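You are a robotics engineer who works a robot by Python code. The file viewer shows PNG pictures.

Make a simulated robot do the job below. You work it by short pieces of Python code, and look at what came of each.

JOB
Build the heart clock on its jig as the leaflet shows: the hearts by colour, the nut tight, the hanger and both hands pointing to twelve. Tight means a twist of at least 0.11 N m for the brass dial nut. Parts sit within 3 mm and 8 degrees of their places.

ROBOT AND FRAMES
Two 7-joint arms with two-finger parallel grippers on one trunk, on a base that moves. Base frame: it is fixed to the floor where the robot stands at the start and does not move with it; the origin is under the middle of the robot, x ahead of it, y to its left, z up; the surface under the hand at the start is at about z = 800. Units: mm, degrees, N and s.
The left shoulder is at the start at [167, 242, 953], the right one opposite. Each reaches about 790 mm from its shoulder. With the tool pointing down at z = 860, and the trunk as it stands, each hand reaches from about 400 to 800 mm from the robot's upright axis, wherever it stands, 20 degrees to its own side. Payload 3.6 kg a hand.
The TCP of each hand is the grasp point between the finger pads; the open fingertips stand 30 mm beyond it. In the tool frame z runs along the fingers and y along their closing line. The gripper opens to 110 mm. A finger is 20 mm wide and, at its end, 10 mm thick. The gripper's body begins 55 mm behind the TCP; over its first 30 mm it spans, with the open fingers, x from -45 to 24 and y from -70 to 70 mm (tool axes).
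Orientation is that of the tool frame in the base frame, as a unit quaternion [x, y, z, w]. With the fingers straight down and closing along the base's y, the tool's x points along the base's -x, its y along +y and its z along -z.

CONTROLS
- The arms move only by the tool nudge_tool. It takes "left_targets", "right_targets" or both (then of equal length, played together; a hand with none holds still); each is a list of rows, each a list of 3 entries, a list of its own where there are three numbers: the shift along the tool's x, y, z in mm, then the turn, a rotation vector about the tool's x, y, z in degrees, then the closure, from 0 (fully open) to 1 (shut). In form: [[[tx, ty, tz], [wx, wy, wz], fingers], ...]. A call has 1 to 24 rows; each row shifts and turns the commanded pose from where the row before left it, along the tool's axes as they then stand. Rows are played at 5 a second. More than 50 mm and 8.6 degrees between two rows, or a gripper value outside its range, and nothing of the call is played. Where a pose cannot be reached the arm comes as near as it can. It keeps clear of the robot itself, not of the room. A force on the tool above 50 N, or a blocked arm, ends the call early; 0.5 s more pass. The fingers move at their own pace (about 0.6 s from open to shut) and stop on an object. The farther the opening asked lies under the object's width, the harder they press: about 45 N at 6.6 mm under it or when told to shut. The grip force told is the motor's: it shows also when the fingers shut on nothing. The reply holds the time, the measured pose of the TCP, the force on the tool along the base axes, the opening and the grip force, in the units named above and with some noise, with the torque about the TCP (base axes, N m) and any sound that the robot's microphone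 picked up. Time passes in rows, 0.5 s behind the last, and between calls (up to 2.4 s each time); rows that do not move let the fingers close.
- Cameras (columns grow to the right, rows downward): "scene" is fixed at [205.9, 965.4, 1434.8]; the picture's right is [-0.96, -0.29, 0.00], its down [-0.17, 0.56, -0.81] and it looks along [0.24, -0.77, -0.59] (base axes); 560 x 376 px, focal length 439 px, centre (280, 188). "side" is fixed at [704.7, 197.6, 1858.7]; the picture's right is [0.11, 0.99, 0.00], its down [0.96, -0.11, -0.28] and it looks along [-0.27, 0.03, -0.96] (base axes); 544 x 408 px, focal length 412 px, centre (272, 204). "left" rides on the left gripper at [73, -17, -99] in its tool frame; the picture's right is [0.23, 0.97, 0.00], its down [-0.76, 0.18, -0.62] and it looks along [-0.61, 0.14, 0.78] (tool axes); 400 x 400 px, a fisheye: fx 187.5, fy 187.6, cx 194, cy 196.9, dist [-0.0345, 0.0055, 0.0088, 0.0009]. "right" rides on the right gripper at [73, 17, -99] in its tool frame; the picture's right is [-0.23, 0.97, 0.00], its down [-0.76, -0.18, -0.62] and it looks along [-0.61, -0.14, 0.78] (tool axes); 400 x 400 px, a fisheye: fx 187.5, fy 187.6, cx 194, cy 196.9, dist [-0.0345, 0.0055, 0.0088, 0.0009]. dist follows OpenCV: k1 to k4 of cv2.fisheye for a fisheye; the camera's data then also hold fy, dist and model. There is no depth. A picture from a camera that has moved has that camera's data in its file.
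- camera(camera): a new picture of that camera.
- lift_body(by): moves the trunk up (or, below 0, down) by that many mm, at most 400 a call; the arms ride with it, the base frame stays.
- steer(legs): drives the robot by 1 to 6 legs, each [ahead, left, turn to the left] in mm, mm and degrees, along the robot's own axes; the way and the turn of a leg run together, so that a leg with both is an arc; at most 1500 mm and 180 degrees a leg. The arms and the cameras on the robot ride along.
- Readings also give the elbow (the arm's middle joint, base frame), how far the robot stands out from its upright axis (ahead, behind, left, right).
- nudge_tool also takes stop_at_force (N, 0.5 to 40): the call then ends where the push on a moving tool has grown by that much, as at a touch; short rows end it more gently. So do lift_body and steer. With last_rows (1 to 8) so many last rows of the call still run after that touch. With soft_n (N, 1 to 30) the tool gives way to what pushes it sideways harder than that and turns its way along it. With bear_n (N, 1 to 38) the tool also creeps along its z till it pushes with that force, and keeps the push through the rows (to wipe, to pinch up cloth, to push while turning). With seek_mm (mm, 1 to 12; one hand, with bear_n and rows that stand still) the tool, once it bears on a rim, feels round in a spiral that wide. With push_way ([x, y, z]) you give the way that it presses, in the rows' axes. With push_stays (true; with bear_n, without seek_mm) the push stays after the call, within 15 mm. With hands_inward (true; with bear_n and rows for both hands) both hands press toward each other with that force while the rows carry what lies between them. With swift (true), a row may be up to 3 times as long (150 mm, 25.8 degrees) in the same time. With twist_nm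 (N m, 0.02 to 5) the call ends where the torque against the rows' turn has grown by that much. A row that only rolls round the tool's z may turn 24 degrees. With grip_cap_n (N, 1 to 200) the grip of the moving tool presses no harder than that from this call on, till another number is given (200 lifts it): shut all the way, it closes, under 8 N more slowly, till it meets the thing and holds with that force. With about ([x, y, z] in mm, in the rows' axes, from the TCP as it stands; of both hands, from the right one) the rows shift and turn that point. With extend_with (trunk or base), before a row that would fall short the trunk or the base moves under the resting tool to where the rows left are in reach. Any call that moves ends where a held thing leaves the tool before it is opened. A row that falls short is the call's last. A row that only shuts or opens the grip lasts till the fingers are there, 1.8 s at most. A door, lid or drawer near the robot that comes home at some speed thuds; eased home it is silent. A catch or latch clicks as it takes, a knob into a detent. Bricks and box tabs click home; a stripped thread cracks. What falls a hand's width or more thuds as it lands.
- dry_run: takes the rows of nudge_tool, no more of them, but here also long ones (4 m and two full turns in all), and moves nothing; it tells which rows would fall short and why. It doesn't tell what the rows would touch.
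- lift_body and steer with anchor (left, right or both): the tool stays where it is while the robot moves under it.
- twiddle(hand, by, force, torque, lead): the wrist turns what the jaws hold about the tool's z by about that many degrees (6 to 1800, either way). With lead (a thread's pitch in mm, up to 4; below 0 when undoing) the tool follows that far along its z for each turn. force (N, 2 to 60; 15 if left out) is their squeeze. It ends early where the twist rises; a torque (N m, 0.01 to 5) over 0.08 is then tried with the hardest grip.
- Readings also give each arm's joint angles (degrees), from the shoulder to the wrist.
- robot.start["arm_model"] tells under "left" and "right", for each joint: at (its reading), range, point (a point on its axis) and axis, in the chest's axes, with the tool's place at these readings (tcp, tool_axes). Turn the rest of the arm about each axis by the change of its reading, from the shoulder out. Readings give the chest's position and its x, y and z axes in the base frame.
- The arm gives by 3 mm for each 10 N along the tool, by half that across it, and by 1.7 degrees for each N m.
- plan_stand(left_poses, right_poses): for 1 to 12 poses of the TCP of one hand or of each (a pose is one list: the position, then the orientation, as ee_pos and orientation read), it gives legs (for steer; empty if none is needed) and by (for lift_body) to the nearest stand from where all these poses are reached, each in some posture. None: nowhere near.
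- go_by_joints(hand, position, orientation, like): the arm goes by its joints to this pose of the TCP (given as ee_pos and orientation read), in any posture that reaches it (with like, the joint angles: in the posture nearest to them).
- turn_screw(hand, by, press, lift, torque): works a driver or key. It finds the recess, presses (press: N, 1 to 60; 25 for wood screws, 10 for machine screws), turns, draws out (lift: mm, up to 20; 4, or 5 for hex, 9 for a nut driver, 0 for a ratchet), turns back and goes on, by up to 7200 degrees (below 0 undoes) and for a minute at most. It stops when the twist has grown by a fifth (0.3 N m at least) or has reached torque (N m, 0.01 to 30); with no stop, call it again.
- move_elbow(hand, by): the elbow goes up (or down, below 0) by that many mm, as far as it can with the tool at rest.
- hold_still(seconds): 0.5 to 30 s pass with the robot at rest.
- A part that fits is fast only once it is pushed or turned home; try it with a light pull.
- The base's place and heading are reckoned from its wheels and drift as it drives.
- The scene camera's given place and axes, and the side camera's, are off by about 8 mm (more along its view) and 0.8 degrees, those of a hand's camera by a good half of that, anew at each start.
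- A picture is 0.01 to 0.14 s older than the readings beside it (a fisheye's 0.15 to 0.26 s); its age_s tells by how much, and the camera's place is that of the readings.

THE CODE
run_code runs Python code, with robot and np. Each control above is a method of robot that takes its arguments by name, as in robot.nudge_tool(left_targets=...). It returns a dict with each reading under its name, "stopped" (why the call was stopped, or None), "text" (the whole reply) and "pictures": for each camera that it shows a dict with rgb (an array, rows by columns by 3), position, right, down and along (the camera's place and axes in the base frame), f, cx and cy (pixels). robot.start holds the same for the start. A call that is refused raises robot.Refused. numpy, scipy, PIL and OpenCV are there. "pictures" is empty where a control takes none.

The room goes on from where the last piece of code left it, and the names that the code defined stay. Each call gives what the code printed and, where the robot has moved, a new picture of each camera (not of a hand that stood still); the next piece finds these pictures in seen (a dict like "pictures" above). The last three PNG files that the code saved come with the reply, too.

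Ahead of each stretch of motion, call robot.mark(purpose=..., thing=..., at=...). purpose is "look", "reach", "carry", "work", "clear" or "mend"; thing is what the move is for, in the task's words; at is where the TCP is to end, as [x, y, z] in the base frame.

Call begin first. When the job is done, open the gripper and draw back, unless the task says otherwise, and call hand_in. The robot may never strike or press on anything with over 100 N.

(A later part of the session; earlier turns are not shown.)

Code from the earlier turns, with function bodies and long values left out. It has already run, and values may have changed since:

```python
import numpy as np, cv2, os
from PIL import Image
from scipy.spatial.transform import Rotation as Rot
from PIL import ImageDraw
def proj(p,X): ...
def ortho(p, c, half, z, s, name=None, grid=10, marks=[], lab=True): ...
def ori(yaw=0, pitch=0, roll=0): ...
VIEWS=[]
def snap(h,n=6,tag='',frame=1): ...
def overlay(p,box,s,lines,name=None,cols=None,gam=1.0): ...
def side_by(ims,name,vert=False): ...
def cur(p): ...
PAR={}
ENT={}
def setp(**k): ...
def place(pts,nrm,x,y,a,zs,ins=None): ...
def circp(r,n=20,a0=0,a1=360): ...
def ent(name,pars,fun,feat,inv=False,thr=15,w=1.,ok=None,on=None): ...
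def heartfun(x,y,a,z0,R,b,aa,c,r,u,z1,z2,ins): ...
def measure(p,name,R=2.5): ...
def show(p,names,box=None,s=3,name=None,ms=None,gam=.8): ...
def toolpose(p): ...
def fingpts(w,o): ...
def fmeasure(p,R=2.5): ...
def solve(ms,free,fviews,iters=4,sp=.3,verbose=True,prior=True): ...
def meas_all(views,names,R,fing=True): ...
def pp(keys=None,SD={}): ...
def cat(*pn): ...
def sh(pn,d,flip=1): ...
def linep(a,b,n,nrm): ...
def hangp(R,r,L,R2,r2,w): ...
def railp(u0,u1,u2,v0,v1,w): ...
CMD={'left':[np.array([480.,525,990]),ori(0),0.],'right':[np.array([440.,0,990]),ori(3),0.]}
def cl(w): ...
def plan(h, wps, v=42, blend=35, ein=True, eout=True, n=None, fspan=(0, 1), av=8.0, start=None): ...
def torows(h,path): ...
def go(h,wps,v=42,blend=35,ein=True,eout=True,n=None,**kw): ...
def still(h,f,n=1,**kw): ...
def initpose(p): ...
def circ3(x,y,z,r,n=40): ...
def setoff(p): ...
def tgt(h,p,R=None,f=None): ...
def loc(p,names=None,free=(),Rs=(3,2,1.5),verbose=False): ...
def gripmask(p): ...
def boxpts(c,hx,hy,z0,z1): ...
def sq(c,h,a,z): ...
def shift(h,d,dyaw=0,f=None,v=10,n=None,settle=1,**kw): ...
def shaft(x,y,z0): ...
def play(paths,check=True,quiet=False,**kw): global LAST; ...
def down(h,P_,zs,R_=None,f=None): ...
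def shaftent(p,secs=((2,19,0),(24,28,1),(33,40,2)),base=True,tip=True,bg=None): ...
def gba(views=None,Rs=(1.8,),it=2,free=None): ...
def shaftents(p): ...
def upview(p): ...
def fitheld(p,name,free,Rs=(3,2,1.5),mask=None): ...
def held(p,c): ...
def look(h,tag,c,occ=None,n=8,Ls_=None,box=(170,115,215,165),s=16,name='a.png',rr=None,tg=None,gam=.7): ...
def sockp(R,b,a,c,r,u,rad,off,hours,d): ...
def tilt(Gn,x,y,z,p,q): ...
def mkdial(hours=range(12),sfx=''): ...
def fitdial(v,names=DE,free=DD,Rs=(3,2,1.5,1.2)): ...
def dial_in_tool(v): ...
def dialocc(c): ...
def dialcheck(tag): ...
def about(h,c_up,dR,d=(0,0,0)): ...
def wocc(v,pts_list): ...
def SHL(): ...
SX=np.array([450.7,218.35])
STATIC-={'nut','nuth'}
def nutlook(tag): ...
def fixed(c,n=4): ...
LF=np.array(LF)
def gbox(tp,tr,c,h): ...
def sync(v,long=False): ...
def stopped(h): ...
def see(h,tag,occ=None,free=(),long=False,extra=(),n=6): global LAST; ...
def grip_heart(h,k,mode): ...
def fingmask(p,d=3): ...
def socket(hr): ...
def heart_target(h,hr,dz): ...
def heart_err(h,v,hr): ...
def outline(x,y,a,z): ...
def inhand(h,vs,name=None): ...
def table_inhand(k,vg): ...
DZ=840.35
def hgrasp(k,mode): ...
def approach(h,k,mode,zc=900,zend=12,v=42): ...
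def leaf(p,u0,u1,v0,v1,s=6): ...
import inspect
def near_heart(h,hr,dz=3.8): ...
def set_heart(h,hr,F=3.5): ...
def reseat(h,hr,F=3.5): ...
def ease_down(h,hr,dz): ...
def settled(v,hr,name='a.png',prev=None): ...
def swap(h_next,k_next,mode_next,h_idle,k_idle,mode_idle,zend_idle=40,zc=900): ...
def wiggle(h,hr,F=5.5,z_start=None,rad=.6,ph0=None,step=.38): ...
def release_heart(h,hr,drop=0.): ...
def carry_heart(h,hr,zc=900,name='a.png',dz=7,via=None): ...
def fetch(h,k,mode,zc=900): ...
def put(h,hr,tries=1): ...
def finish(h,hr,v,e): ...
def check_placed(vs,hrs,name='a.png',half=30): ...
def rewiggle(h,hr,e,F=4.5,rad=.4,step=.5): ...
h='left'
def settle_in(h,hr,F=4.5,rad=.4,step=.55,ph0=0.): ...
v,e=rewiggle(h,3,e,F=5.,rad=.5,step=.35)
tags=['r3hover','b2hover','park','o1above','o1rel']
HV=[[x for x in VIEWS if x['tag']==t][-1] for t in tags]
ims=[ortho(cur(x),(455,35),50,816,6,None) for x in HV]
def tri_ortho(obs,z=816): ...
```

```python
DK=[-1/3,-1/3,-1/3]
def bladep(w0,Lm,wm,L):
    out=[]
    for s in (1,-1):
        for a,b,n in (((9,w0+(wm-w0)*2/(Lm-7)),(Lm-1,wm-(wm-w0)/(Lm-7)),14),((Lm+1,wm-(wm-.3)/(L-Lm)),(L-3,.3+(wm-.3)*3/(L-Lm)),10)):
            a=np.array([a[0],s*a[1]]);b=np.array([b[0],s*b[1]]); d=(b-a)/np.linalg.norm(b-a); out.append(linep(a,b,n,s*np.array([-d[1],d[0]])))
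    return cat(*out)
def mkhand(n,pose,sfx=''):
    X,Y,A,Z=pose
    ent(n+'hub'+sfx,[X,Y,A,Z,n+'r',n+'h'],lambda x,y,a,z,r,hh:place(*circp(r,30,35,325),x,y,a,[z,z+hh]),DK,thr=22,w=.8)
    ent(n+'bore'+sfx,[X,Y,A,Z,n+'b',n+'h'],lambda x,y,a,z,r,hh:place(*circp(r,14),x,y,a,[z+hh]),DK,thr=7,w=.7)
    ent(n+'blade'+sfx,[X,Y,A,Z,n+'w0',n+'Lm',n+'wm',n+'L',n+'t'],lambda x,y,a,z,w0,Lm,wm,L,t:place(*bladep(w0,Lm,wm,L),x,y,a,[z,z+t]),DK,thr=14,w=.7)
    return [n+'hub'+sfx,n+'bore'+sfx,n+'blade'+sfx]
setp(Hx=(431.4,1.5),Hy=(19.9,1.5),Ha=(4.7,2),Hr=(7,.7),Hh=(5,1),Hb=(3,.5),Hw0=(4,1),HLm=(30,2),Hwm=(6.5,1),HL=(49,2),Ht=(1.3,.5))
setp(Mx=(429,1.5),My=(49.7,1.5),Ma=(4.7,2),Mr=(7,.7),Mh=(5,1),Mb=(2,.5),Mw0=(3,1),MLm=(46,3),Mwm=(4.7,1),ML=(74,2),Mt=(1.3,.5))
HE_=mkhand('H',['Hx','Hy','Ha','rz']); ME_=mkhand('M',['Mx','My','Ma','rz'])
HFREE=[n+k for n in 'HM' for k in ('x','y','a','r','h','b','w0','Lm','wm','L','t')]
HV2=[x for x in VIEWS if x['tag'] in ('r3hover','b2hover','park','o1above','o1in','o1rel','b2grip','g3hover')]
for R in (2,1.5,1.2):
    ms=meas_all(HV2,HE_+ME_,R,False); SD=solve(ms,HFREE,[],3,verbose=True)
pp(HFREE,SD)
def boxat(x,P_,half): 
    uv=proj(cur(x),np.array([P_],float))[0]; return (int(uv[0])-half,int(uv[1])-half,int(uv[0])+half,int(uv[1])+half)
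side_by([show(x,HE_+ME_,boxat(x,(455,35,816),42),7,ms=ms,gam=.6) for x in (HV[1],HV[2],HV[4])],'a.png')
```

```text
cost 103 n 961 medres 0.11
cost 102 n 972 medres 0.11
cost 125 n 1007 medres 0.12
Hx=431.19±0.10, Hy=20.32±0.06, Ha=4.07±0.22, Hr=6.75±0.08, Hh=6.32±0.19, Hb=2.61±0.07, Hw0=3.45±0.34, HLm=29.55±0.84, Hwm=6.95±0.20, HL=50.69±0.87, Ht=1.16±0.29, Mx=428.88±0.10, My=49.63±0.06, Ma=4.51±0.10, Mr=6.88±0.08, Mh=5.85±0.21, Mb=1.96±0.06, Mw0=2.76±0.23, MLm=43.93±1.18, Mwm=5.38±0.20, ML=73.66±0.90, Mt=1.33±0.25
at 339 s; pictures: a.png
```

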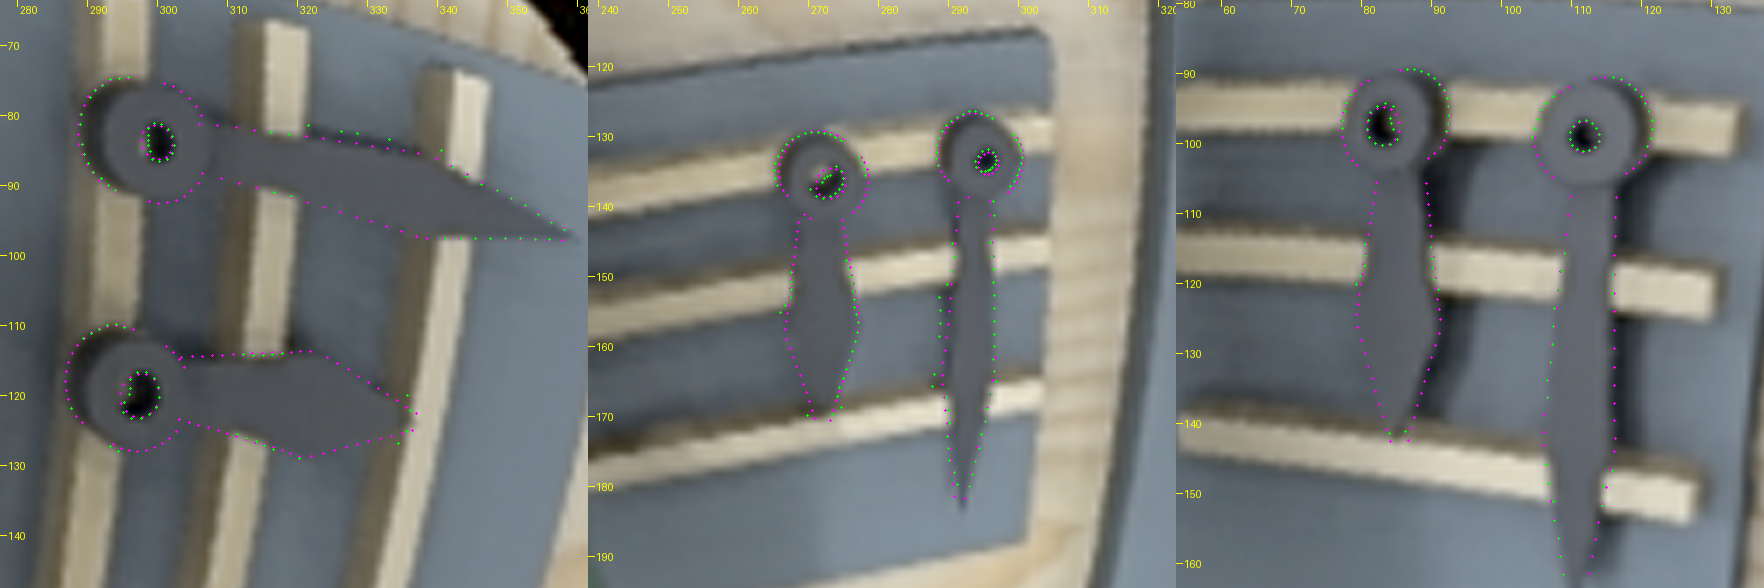

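```python
STATIC.update(HE_+ME_)
robot.mark(purpose='reach',thing='orange heart',at=list(hgrasp('o2','width')[0]))
pl=approach('left','o2','width',zc=912)
ZG=PAR['rz']+32.0
pr=plan('right',[((PAR['Hx'],PAR['Hy'],885),ori(PAR['Ha']),cl(20)),((PAR['Hx'],PAR['Hy'],ZG+14),)],v=30,blend=[22])
print(len(pl),len(pr))
pr=[tuple(CMD['right'])]*max(0,len(pl)-len(pr))+pr
r=play({'left':pl,'right':pr}); assert not r['stopped']
vH=see('right','Hhover',long=True)
h='left'; v=see(h,'o2hover',free=['o2x','o2y','o2a'],long=True)
side_by([show(vH,HE_+ME_,(150,110,260,220),6,ms=vH['ms'],gam=.6),show(v,['o2'],(140,110,250,220),6,ms=v['ms'])],'a.png')
```

```text
11 6
t=341.6 stopped=None
 left p=[439.5, 418.9, 847.9] ypr=[ 0.1 -0.1  0.2] F=[0.8, 0.3, -0.2] T=[-0.01, 0.0, 0.0] w=40.5 gf=0.1 q=[83, 49, -112, 114, 89, -78, 94]
 right p=[433.6, 20.1, 858.9] ypr=[ 4.   0.1 -0.1] F=[0.2, -0.2, 0.6] T=[0.01, -0.02, -0.02] w=20.6 gf=0.0 q=[91, 39, -120, 116, -130, 73, -122]
tool right [433.71  19.78 859.24] [ 4.05  0.12 -0.01] off [ 2.51 -0.54 -1.17] [-0.02  0.12 -0.02]
  vs reading [1.1  0.15 0.46] n 180 med 0.72
tool left [439.87 418.86 847.34] [ 0.2  -0.11  0.27] off [-0.18 -0.15  0.71] [ 0.27 -0.11 -0.38]
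  vs reading [ 0.45  0.47 -0.17] n 86 med 0.81
o2x=435.83±0.34, o2y=420.37±0.33, o2a=2.01±1.49
at 342 s; pictures: scene, right, left, side, a.png
```

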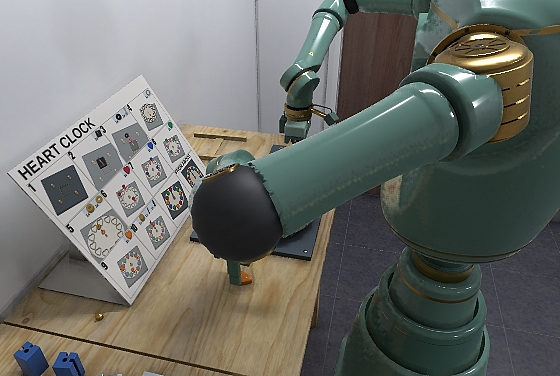

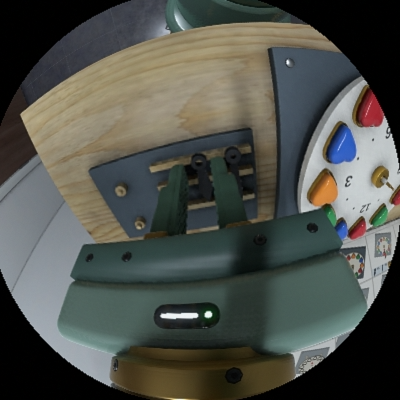

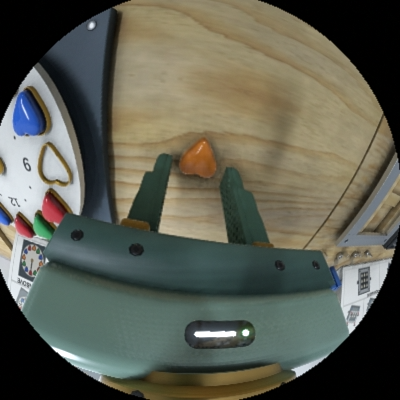

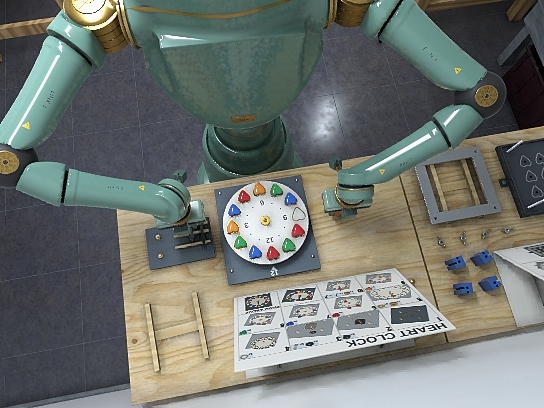

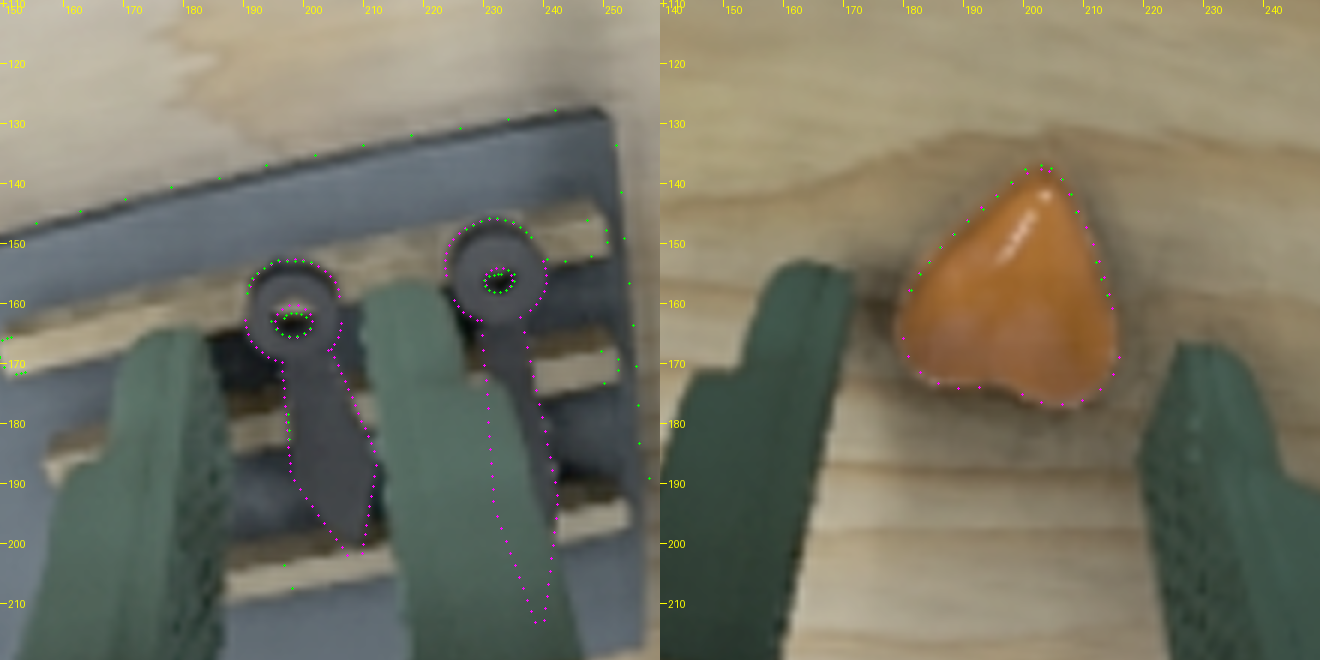

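```python
v=grip_heart(h,'o2','width')
setp(Ky=(0,.05))
v=carry_heart(h,9,zc=897,dz=6.)
```

```text
t=343.3 stopped=None
 left p=[441.4, 421.5, 834.3] ypr=[ 2.2  0.  -0.1] F=[-0.8, 0.1, 0.2] T=[0.02, 0.03, -0.02] w=29.4 gf=21.6 q=[81, 49, -111, 112, 87, -76, 94]
tool left [440.87 421.55 834.9 ] [ 2.12 -0.04 -0.09] off [0.55 1.02 0.27] [-0.09 -0.05  0.11]
  vs reading [-0.53 -0.12 -0.36] n 65 med 0.62
from table pose [ -5.11  -0.93 -35.47] -0.1
Kx=-4.97±0.23, Ky=0.01±0.05, Ka=-0.87±1.15
t=345.1 stopped=None
 left p=[446.9, 304.6, 883.1] ypr=[ 5.4 -0.2 -0.1] F=[-0.1, 0.4, -0.6] T=[0.02, 0.01, -0.01] w=29.4 gf=21.7 q=[87, 31, -109, 112, 97, -84, 115]
tool left [446.87 305.85 884.88] [ 5.44 -0.18 -0.12] off [-0.95 -0.64  3.05] [-0.1  -0.19 -0.22]
  vs reading [-0.76  1.22  1.7 ] n 96 med 0.63
Dx=449.62±0.19, Dy=219.88±0.19, Da=4.73±0.12
Kx=-4.68±0.15, Ky=0.01±0.05, Ka=-0.50±0.86
heart vs socket [ 0.   -0.16  9.04] yaw 0.2
at 345 s; pictures: scene, left, side, a.png
```

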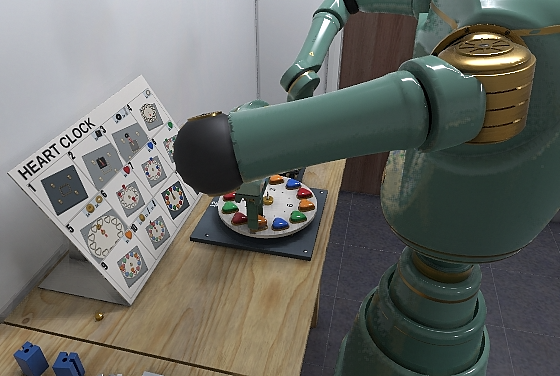

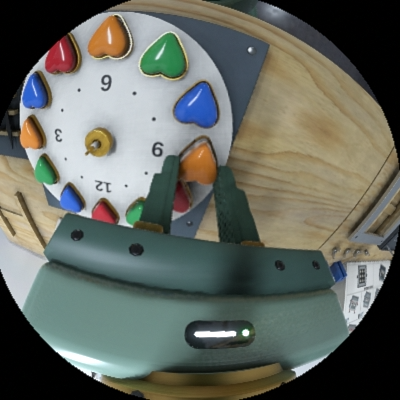

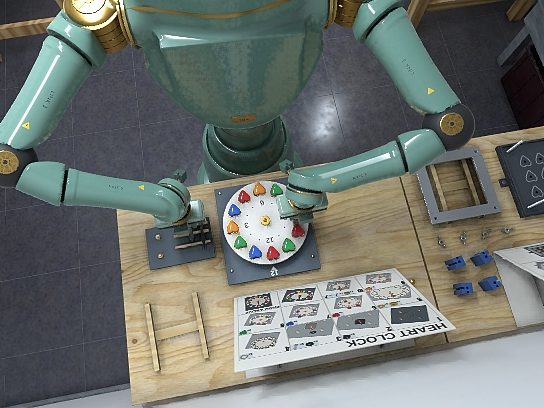

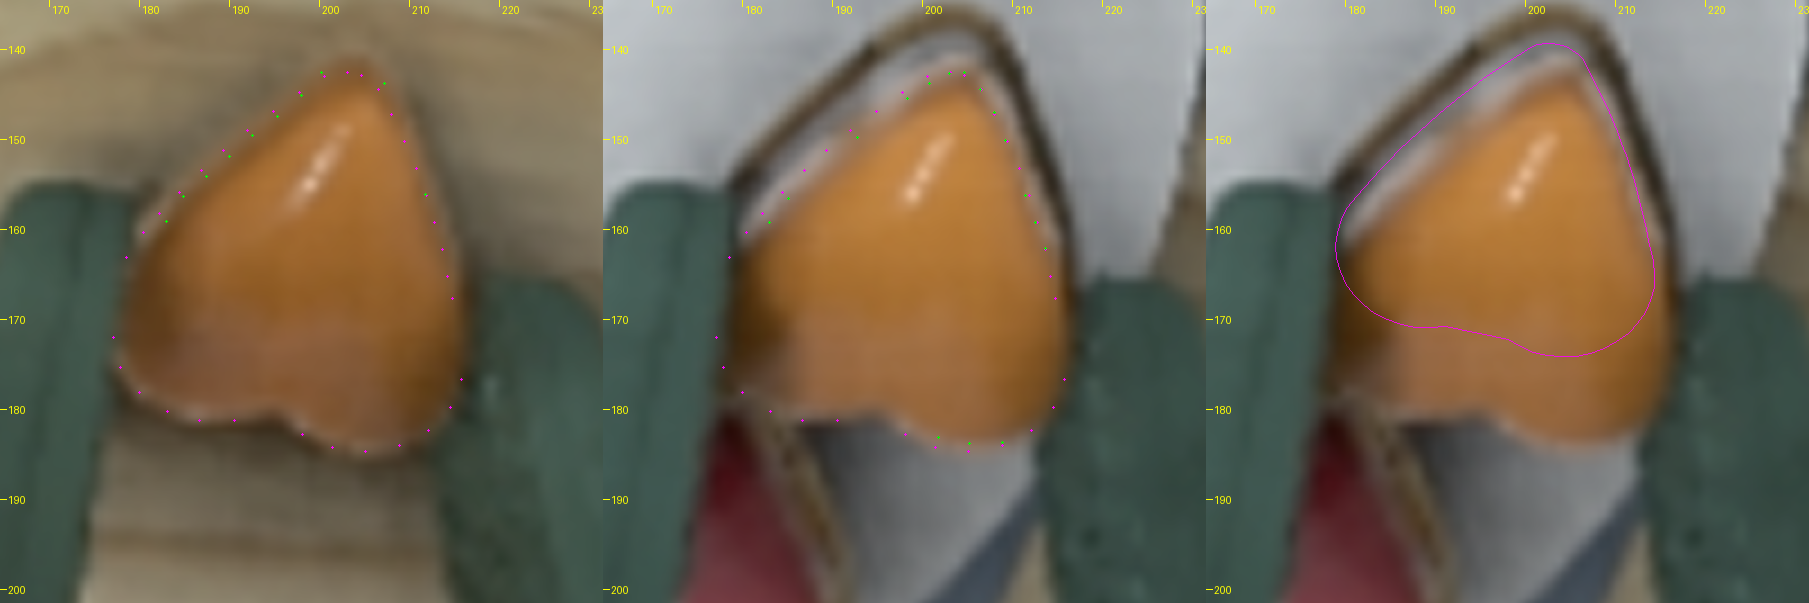

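```python
PAR['Kx']=-5.2; PAR['Ky']=.35; PAR['Ka']=-.9
e=heart_err(h,v,9); off=toolpose(v)[0]-CMD[h][0]; print(off); CMD[h][0]=CMD[h][0]+off*[.3,.4,.25]
robot.mark(purpose='carry',thing='orange heart',at=list(heart_target(h,9,0)[0]))
v,e=settle_in(h,9,F=5.,rad=.45,step=.42,ph0=.3); print(finish(h,9,v,e))
```

```text
heart vs socket [-0.54  0.12  9.04] yaw -0.2
[-0.88906266 -0.59575216  2.83430291]
t=347.5 stopped=None
 left p=[447.1, 305.5, 874.7] ypr=[ 5.8 -0.1 -0.2] F=[-1.5, 1.2, 4.3] T=[-0.02, 0.09, -0.02] w=29.4 gf=21.7 q=[86, 30, -109, 110, 96, -84, 114]
tool left [447.74 306.02 874.78] [ 5.85 -0.13 -0.17] off [0.21 0.34 0.48] [-0.15 -0.15  0.22]
  vs reading [0.16 0.15 0.23] n 65 med 0.36
Dx=449.60±0.20, Dy=220.03±0.20, Da=4.68±0.13
heart vs socket [ 0.24  0.07 -1.05] yaw 0.27
tool left [448.23 306.31 873.5 ] [ 5.94  0.13 -0.  ] off [ 0.58  0.44 -1.51] [0.02 0.17 0.25]
  vs reading [-0.38  0.14  0.43] n 63 med 0.32
placed vs socket [-0.48  0.21 -0.23  0.21] n 7
True
at 349 s; pictures: scene, left, side, a.png
```

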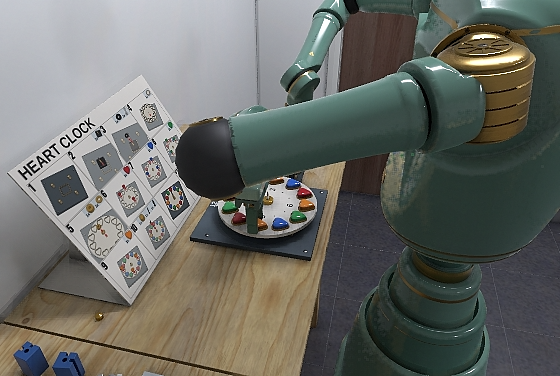

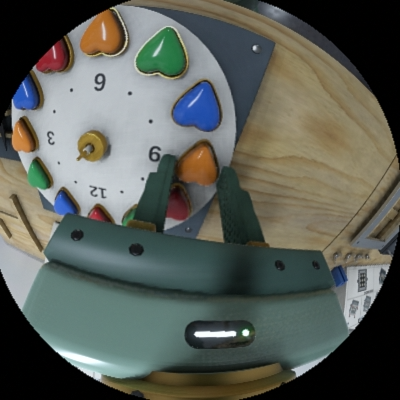

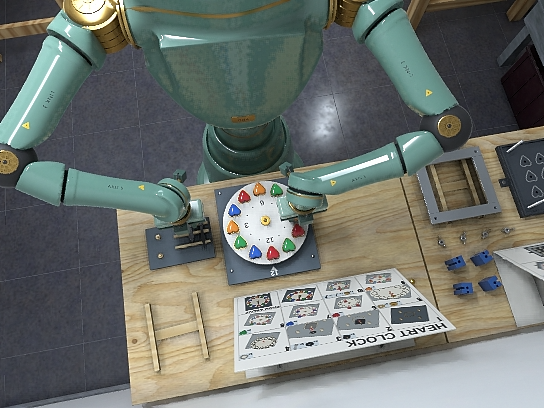

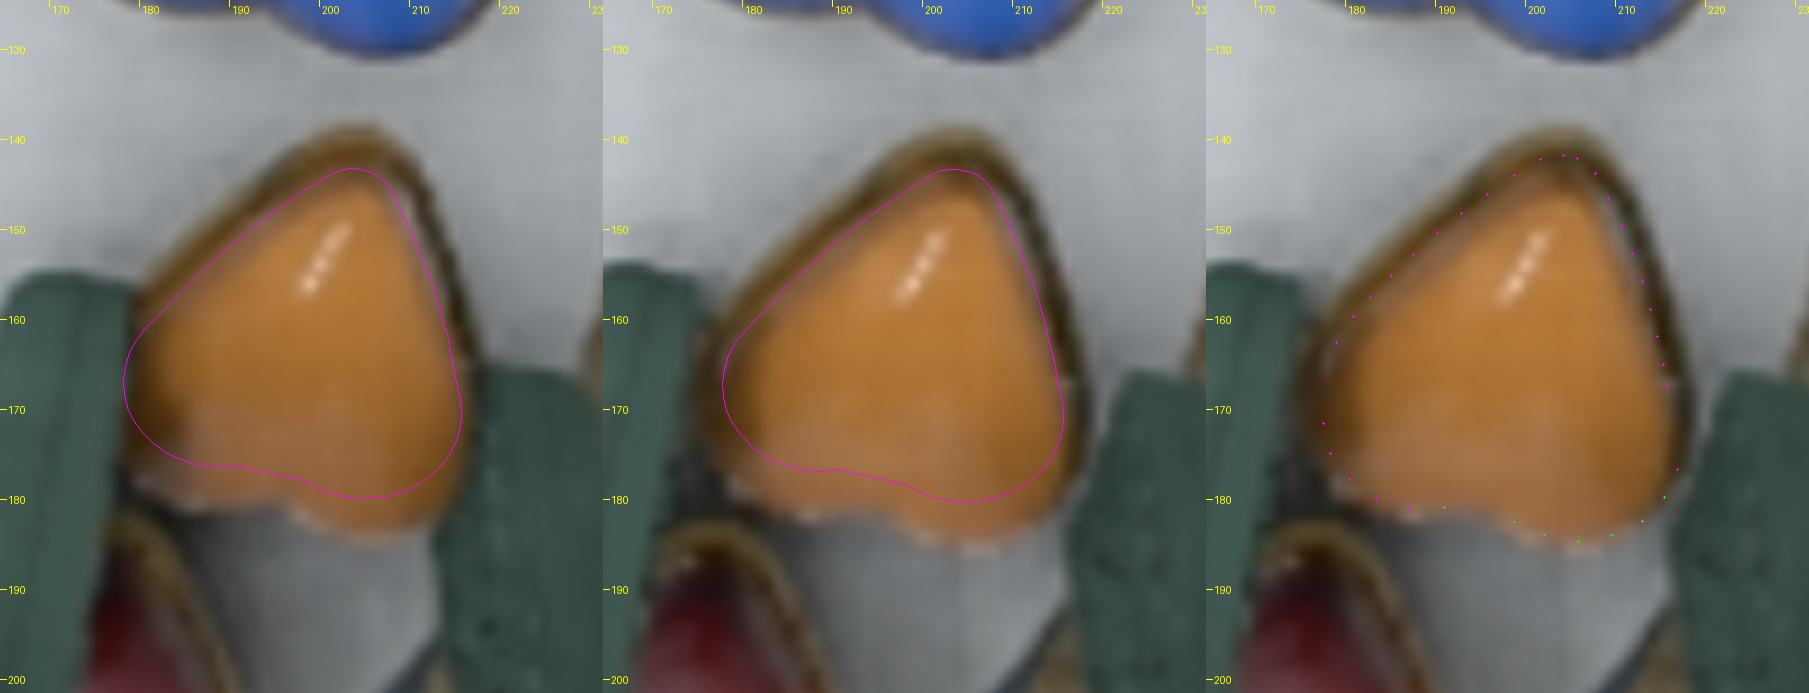

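```python
RV=[[x for x in VIEWS if x['tag']==t][-1] for t in ('o3rel','o1above','o1rel','o2above','o2rel','Hhover')]
def seatshow(pairs,name):
    ims=[]
    for hr,q in pairs:
        n='p%d'%(hr%12); c=socket(hr); setp(**{n+'x':(c[0],1.5),n+'y':(c[1],1.5),n+'a':(PAR['Da'],4),n+'z':(DZ,1.5)})
        ims.append(show(q,[n],boxat(q,np.r_[c-[2,0],DZ+4],30),5))
    W=ims[0].width; o=Image.new('RGB',(W*6,W*2))
    for i,m in enumerate(ims): o.paste(m,(i%6*W,i//6*W)); ImageDraw.Draw(o).text((i%6*W+130,i//6*W+280),'hour %d'%pairs[i][0],fill=(255,255,0))
    o.save(name)
g2rel=[x for x in VIEWS if x['tag']=='g3rel'][-1]
seatshow([(1,g2rel),(2,g2rel),(3,RV[5]),(4,RV[2]),(5,RV[2]),(6,RV[3]),(7,RV[3]),(8,RV[3]),(9,RV[4]),(10,RV[0]),(11,RV[0]),(12,g2rel)],'a.png')
print(SX,[k for k in ENT]); print({k:round(v,2) for k,v in PAR.items() if k[0] in 'DSsNn'})
```

```text
[450.7  218.35] ['jig', 'frameo', 'framei', 'post0', 'post1', 'post2', 'post3', 'tray', 'edge', 'r1', 'g1', 'b1', 'o1', 'o2', 'o3', 'r2', 'g2', 'r3', 'b2', 'g3', 'b3', 'mov', 'nut', 'dial', 'postb0', 'postb1', 'postb2', 'postb3', 'hanger', 'rails', 'rub', 'brw', 'peg', 'movtop', 'shaft18', 'shaft23', 'shaft18b', 'shaft23b', 'heldring', 'heldrub', 'socko', 'socki', 'shaft33', 'shaft33b', 'dhole', 'Dso', 'Dsi', 'Dh', 'De', 'heldbrw', 'bush', 'nuth', 'nutt', 'heldnut', 'nutj', 'heldh', 'p0', 'p10', 'p5', 'p8', 'p4', 'p1', 'p11', 'p2', 'p7', 'p6', 'p3', 'Hhub', 'Hbore', 'Hblade', 'Mhub', 'Mbore', 'Mblade', 'p9']
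{'nx': np.float64(318.58), 'ny': np.float64(485.93), 'nr': np.float64(11.88), 'nh': np.float64(7.43), 'sx': np.float64(450.7), 'sy': np.float64(218.35), 'sz': np.float64(826.22), 'sr': np.float64(4.3), 'sr2': np.float64(2.85), 'sr3': 1.7, 'sh': np.float64(40.92), 'stx': np.float64(-0.0), 'sty': np.float64(-0.0), 'srad': np.float64(85.94), 'soff': np.float64(0.14), 'sdo': np.float64(3.71), 'sdi': np.float64(-0.53), 'sht': np.float64(2.63), 'sw': np.float64(1.06), 'Dx': np.float64(449.6), 'Dy': np.float64(220.03), 'Dz': 839.6, 'Da': np.float64(4.68), 'Dp': np.float64(-0.09), 'Dq': np.float64(0.06), 'ni': np.float64(4.0), 'Nx': 450.7, 'Ny': 218.35, 'Nz': 848.3, 'Nr': 12.0}
at 349 s; pictures: a.png
```

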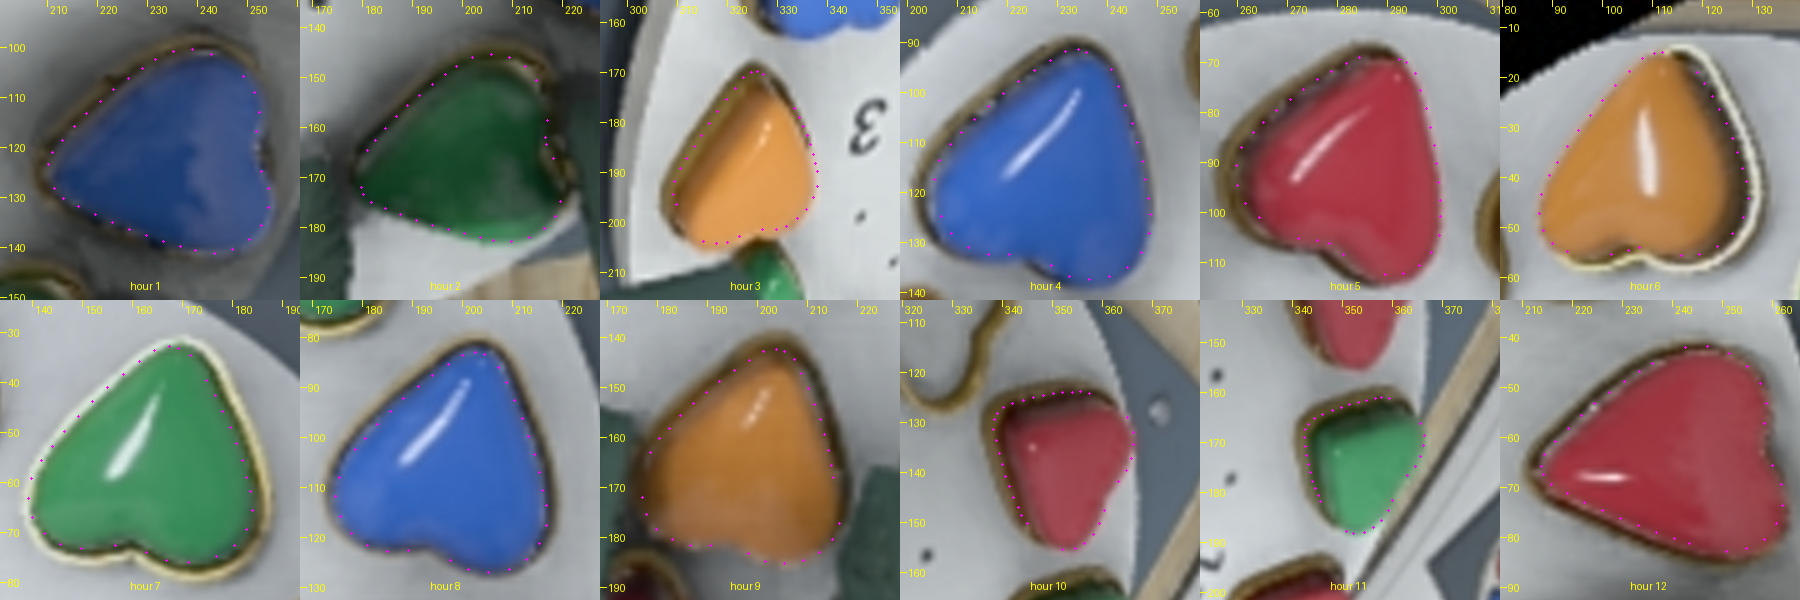

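```python
def SHL(c=None):
    c=(PAR['Dx'],PAR['Dy']) if c is None else c
    return [circ3(c[0],c[1],z,r) for z,r in [(848.3,11.9),(848.3,3.9),(856,2.8),(867.3,1.6)]]
vs=[RV[4],RV[3],RV[2],RV[0],RV[5]]
side_by([overlay(cur(x),boxat(x,(450,220,852),22),9,[],gam=.8) for x in vs[:4]],'a.png')
side_by([overlay(cur(x),boxat(x,(450,220,852),22),9,SHL(),gam=.8) for x in vs[:4]],'b.png')
cv_=[]
for x in VIEWS:
    if 'pose' in x and x['cam']=='left' and x.get('frame')==1:
        q=cur(x); P_=np.array([643,573,804.]); d=P_-q['position']; ang=np.degrees(np.arccos(d@q['along']/np.linalg.norm(d))); uv=proj(q,P_[None])[0]
        if ang<60 and gripmask(x)[int(np.clip(uv[1],0,399)),int(np.clip(uv[0],0,399))]==0: cv_.append((np.linalg.norm(d),x)); print(x['tag'],x['id'],np.linalg.norm(d).round(0),ang.round(0),q['position'].round(0))
cv_.sort(key=lambda t:t[0])
side_by([overlay(cur(x),boxat(x,(643,573,804),12),14,[circ3(643,573,799.4,6),circ3(643,573,810,3)],gam=.8) for _,x in cv_[:5]],'c.png')
```

```text
S1 2 757.0 19.0 [ 321.  657. 1483.]
hov 4 372.0 3.0 [ 409.  507. 1085.]
r2grip 66 341.0 53.0 [329. 531. 931.]
b1hover 74 259.0 57.0 [449. 561. 975.]
o3hover 124 311.0 58.0 [370. 625. 943.]
o3grip 125 308.0 58.0 [367. 623. 932.]
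at 349 s; pictures: a.png, b.png, c.png
```

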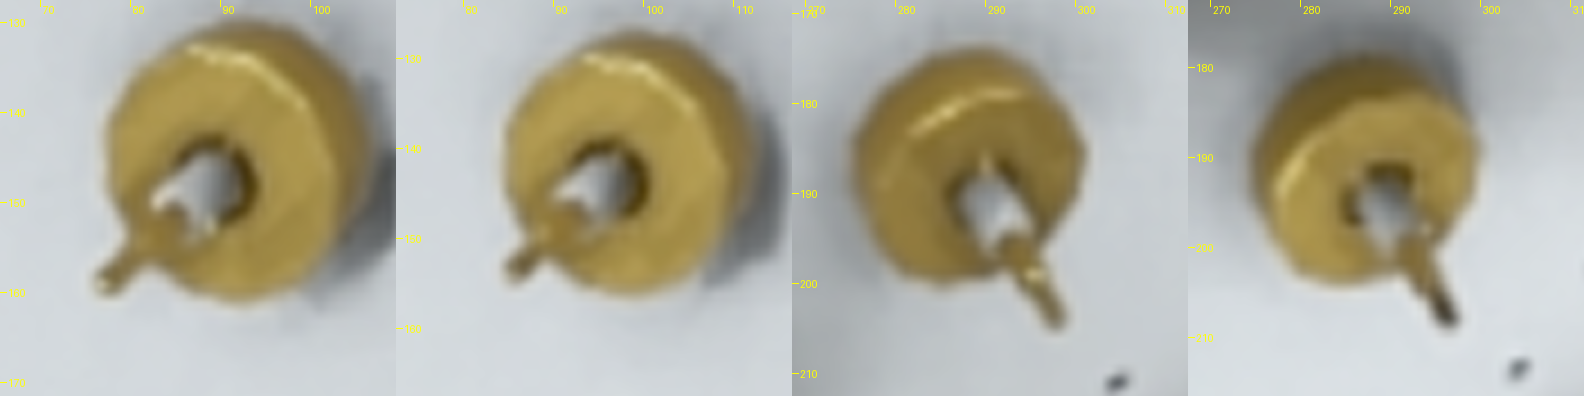

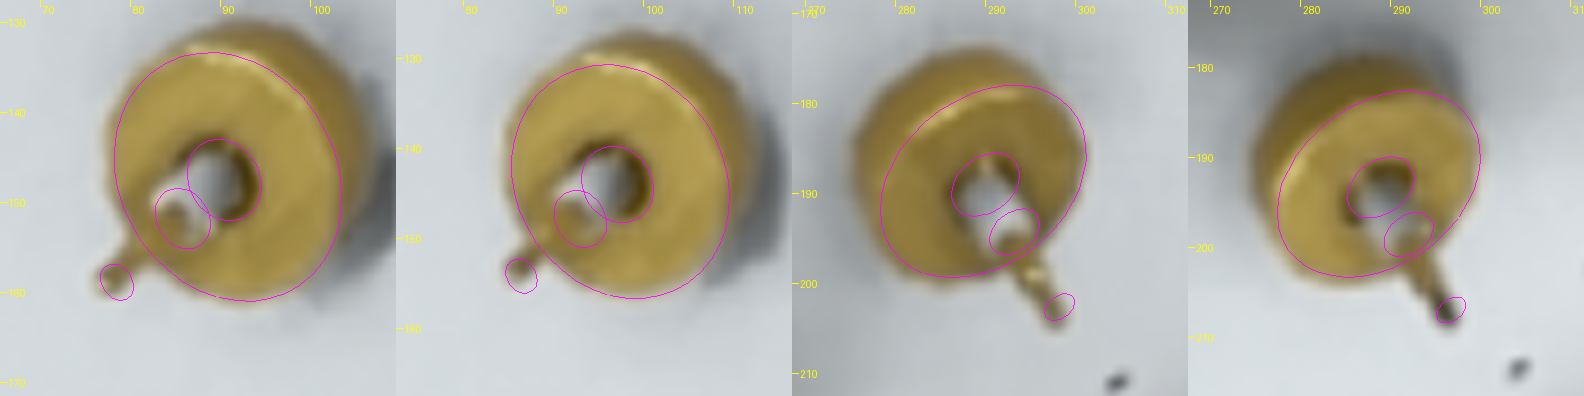

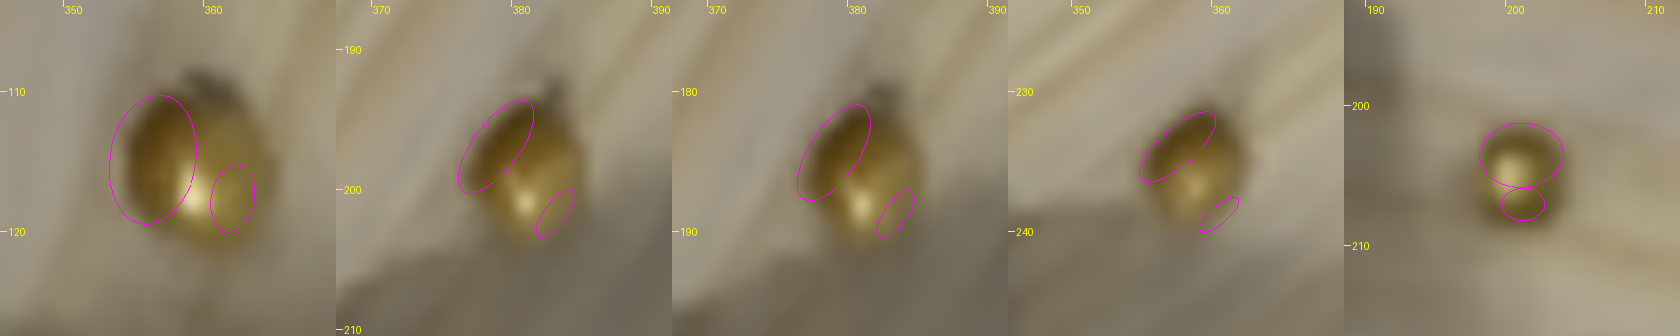

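```python
print(LF)
LQ=np.array([[605,534,803],[754.5,545,1062.5],[630,118,805],[779,125,1063.]])
uu,ww=np.meshgrid(np.linspace(0,1,90),np.linspace(0,1,110)); LP=(LQ[0]*((1-uu)*(1-ww))[...,None]+LQ[1]*(uu*(1-ww))[...,None]+LQ[2]*((1-uu)*ww)[...,None]+LQ[3]*(uu*ww)[...,None]).reshape(-1,3)
BOX=[((-45,-70,-85),(24,70,-55)),((-50,-50,-200),(50,50,-85)),((50,-45,-125),(105,10,-75)),((-10,-30,-55),(10,30,31))]
def clear(p,R_):
    q=R_.inv().apply(LP-p); return [round(float(np.linalg.norm(np.maximum(np.maximum(np.array(a)-q,q-np.array(b)),0),axis=1).min()),1) for a,b in BOX]
CAP=np.array([644.5,572.5]); PHI=12; CYAW=-70
RC=ori(CYAW)*Rot.from_euler('y',-PHI,degrees=True); print('tool z',RC.apply([0,0,1]).round(3),'tool x',RC.apply([1,0,0]).round(3))
def capgrasp(tipz=801.3,xo=1.):
    return np.r_[CAP,tipz]-RC.apply([xo,0,31.5])
g=capgrasp(); print(g,clear(g,RC),clear(g+[0,0,25],RC))
p0,R_,f0=CMD['left']
pl=plan('left',[((p0[0],p0[1],p0[2]+12),R_,f0),((p0[0],p0[1],906),R_,cl(33)),((560,555,895),RC,cl(26)),(g+[-4,4,32],RC,cl(24))],v=42,blend=[0,11,50])
for a in pl: print(a[0].round(0),clear(a[0],a[1]))
print(robot.dry_run(left_targets=torows('left',pl+[(g,RC,cl(22))]))['text'])
```

```text
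[[ 754.50256798  544.94170896 1062.47357768]
 [ 778.77846478  125.2784739  1063.50941968]
 [ 629.93532721  118.10281957  805.00240375]
 [ 605.12248005  534.28452893  803.02510562]]
tool z [ 0.071 -0.195 -0.978] tool x [-0.335  0.919 -0.208]
[642.59458161 577.73509399 832.31956111] [10.1, 16.1, 105.9, 20.7] [14.0, 20.0, 109.8, 17.1]
[448. 306. 890.] [176.5, 187.9, 269.6, 168.4]
[452. 316. 906.] [182.2, 193.3, 274.9, 170.0]
[464. 341. 904.] [164.0, 178.0, 262.4, 154.2]
[475. 366. 903.] [146.6, 163.5, 249.0, 139.0]
[486. 391. 902.] [130.1, 149.8, 234.6, 124.4]
[497. 416. 901.] [114.7, 136.9, 219.5, 110.2]
[508. 441. 900.] [100.3, 125.0, 203.6, 96.5]
[520. 466. 899.] [87.1, 113.9, 187.0, 83.4]
[531. 490. 898.] [75.1, 103.8, 170.6, 70.8]
[542. 515. 897.] [64.1, 94.5, 158.3, 58.7]
[555. 536. 894.] [52.1, 83.7, 148.1, 45.0]
[577. 557. 888.] [33.5, 63.7, 137.2, 28.5]
[607. 571. 877.] [22.7, 36.6, 123.9, 24.7]
[628. 578. 868.] [21.0, 27.0, 117.5, 23.0]
[639. 582. 864.] [20.1, 26.2, 116.0, 22.1]
every row is in reach
at 349 s; pictures: scene, side
```

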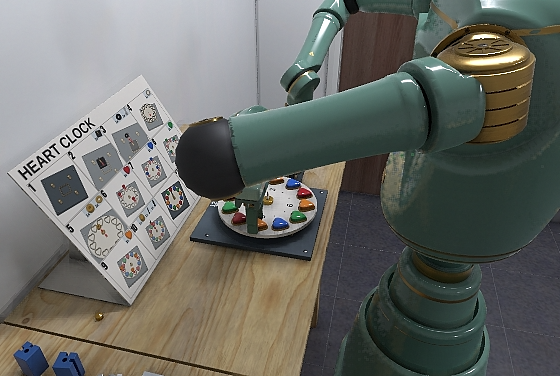

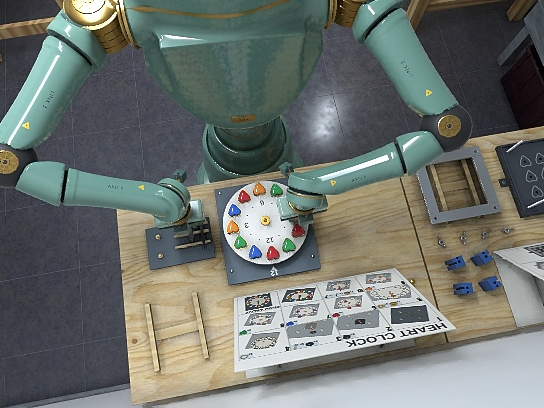

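```python
pl=plan('left',[((p0[0],p0[1],p0[2]+12),R_,f0),((p0[0],p0[1],906),R_,cl(33)),((555,580,895),RC,cl(26)),(g+[-4,6,30],RC,cl(24))],v=42,blend=[0,11,45])
print(min(min(clear(a[0],a[1])) for a in pl))
robot.mark(purpose='reach',thing='brass cap',at=list(g))
r=play({'left':pl}); assert not r['stopped']
vC=snap('left',8,'caphover'); initpose(vC); vC['off']=True
overlay(cur(vC),boxat(vC,(644.5,572.5,804),40),9,[circ3(*CAP,799.4,6.3),circ3(*CAP,810,3)],'a.png',gam=.8)
```

```text
21.7
t=352.9 stopped=None
 left p=[639.5, 584.4, 860.6] ypr=[-70.1 -11.9  -0. ] F=[0.6, 0.6, 0.5] T=[0.03, 0.0, -0.05] w=24.9 gf=0.1 q=[76, 42, -88, 48, 120, -78, -46]
at 353 s; pictures: scene, left, side, a.png
```

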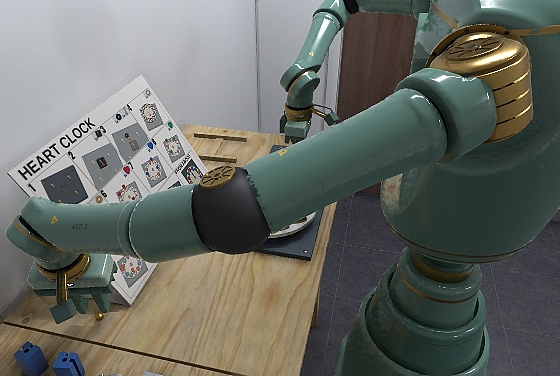

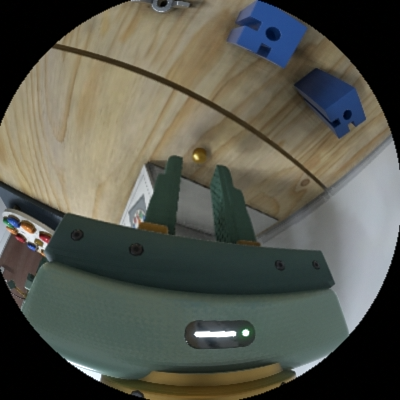

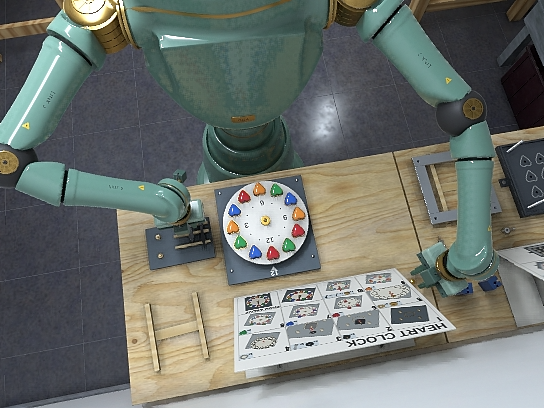

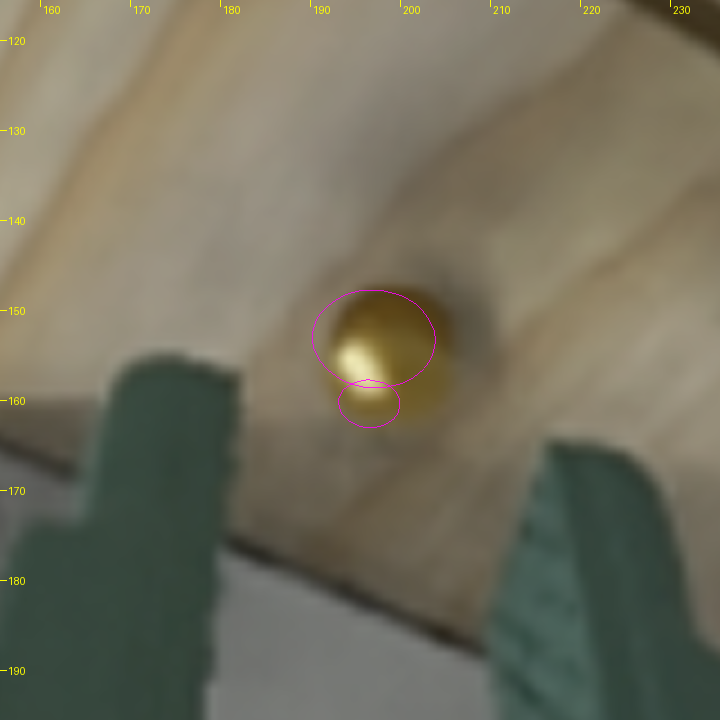

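```python
h='right'
vH=see(h,'Hhover2')
ZG=PAR['rz']+32.2; g=np.array([PAR['Hx'],PAR['Hy'],ZG]); RH=ori(PAR['Ha'])
off=toolpose(vH)[0]-CMD[h][0]; print(off)
assert abs(off[1])<1.5
CMD[h][0]=CMD[h][0]+off*.4
robot.mark(purpose='reach',thing='hour hand',at=list(g))
z0=CMD[h][0][2]
r=play({h:down(h,g,[z0-(z0-ZG)*t for t in (.35,.7,.9,1,1)],RH,cl(19.5))},stop_at_force=4)
vH2=see(h,'Hlow')
show(vH2,HE_+ME_,(165,130,250,215),9,'a.png',ms=vH2['ms'],gam=.6)
```

```text
tool right [433.34  19.22 859.01] [ 4.06  0.1  -0.02] off [ 1.94 -1.05 -1.29] [-0.02  0.07 -0.01]
  vs reading [ 0.97 -0.06  0.27] n 177 med 0.67
[ 1.35808971 -0.73469327 -0.85899327]
t=354.0 stopped=None
 right p=[430.3, 22.2, 846.9] ypr=[ 4.   0.1 -0.1] F=[-0.4, -0.2, 0.4] T=[0.05, -0.02, 0.04] w=19.3 gf=0.0 q=[90, 39, -121, 115, -132, 72, -121]
tool right [430.75  20.35 849.08] [ 3.97  0.08 -0.09] off [-0.44  0.03  2.48] [-0.1   0.07 -0.1 ]
  vs reading [ 1.27 -0.59  1.97] n 151 med 0.84
tool right [430.36  20.13 848.17] [ 3.99  0.08 -0.07] off [-0.84 -0.19  1.57] [-0.07  0.08 -0.08]
  vs reading [ 0.87 -0.82  0.96] n 149 med 0.89
at 355 s; pictures: scene, right, side, a.png
```

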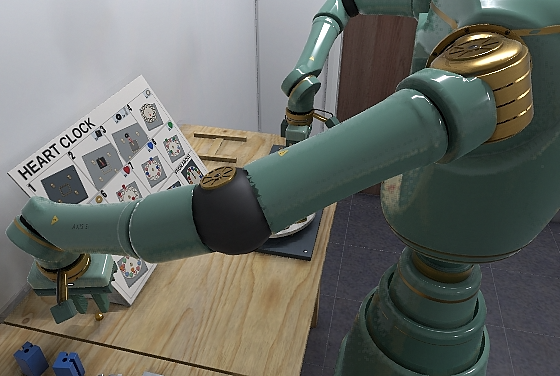

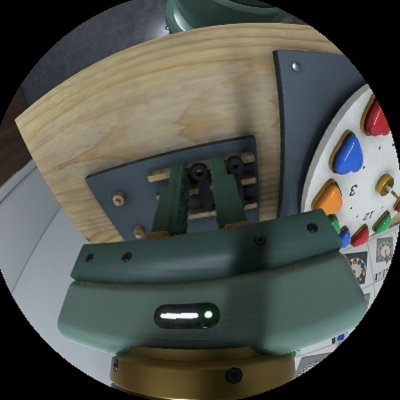

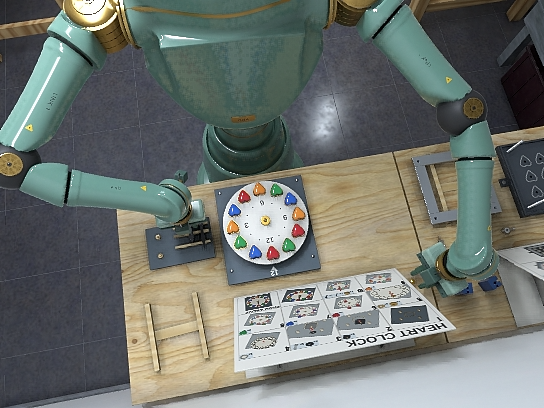

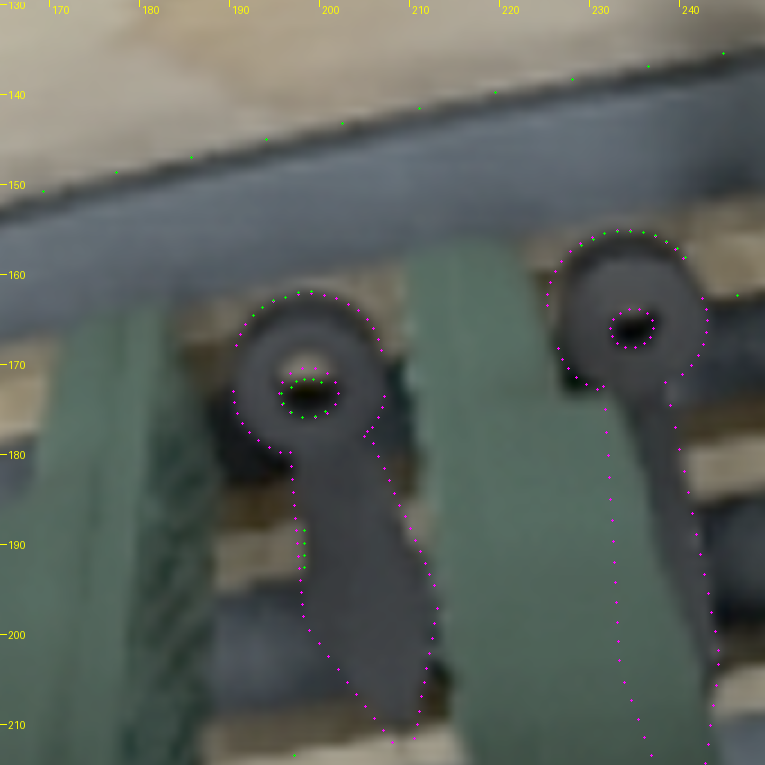

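```python
print(CMD[h][0],toolpose(vH2)[0])
p=CMD[h][0]+[.4,.1,-1.6]
r=play({h:[(p,RH,cl(18.5))]+[(p,RH,1.)]*2},grip_cap_n=30)
STATIC.difference_update(HE_)
vHg=see(h,'Hgrip',occ=[circ3(0,0,30,10)])
show(vHg,HE_+ME_,(165,130,250,215),9,'a.png',ms=vHg['ms'],gam=.6)
```

```text
[430.98128977  20.27034359 847.03010657] [430.35798786  20.13144835 848.17395259]
t=355.9 stopped=None
 right p=[431.6, 20.8, 845.7] ypr=[ 3.9 -0.1 -0.1] F=[-0.9, -0.2, 1.7] T=[0.03, 0.02, -0.02] w=12.5 gf=27.6 q=[90, 38, -121, 115, -132, 72, -120]
tool right [431.04  21.35 846.64] [ 3.97 -0.13  0.03] off [-0.34  0.98  1.21] [ 0.04 -0.12 -0.1 ]
  vs reading [0.21 0.69 0.39] n 139 med 0.88
at 356 s; pictures: scene, right, side, a.png
```

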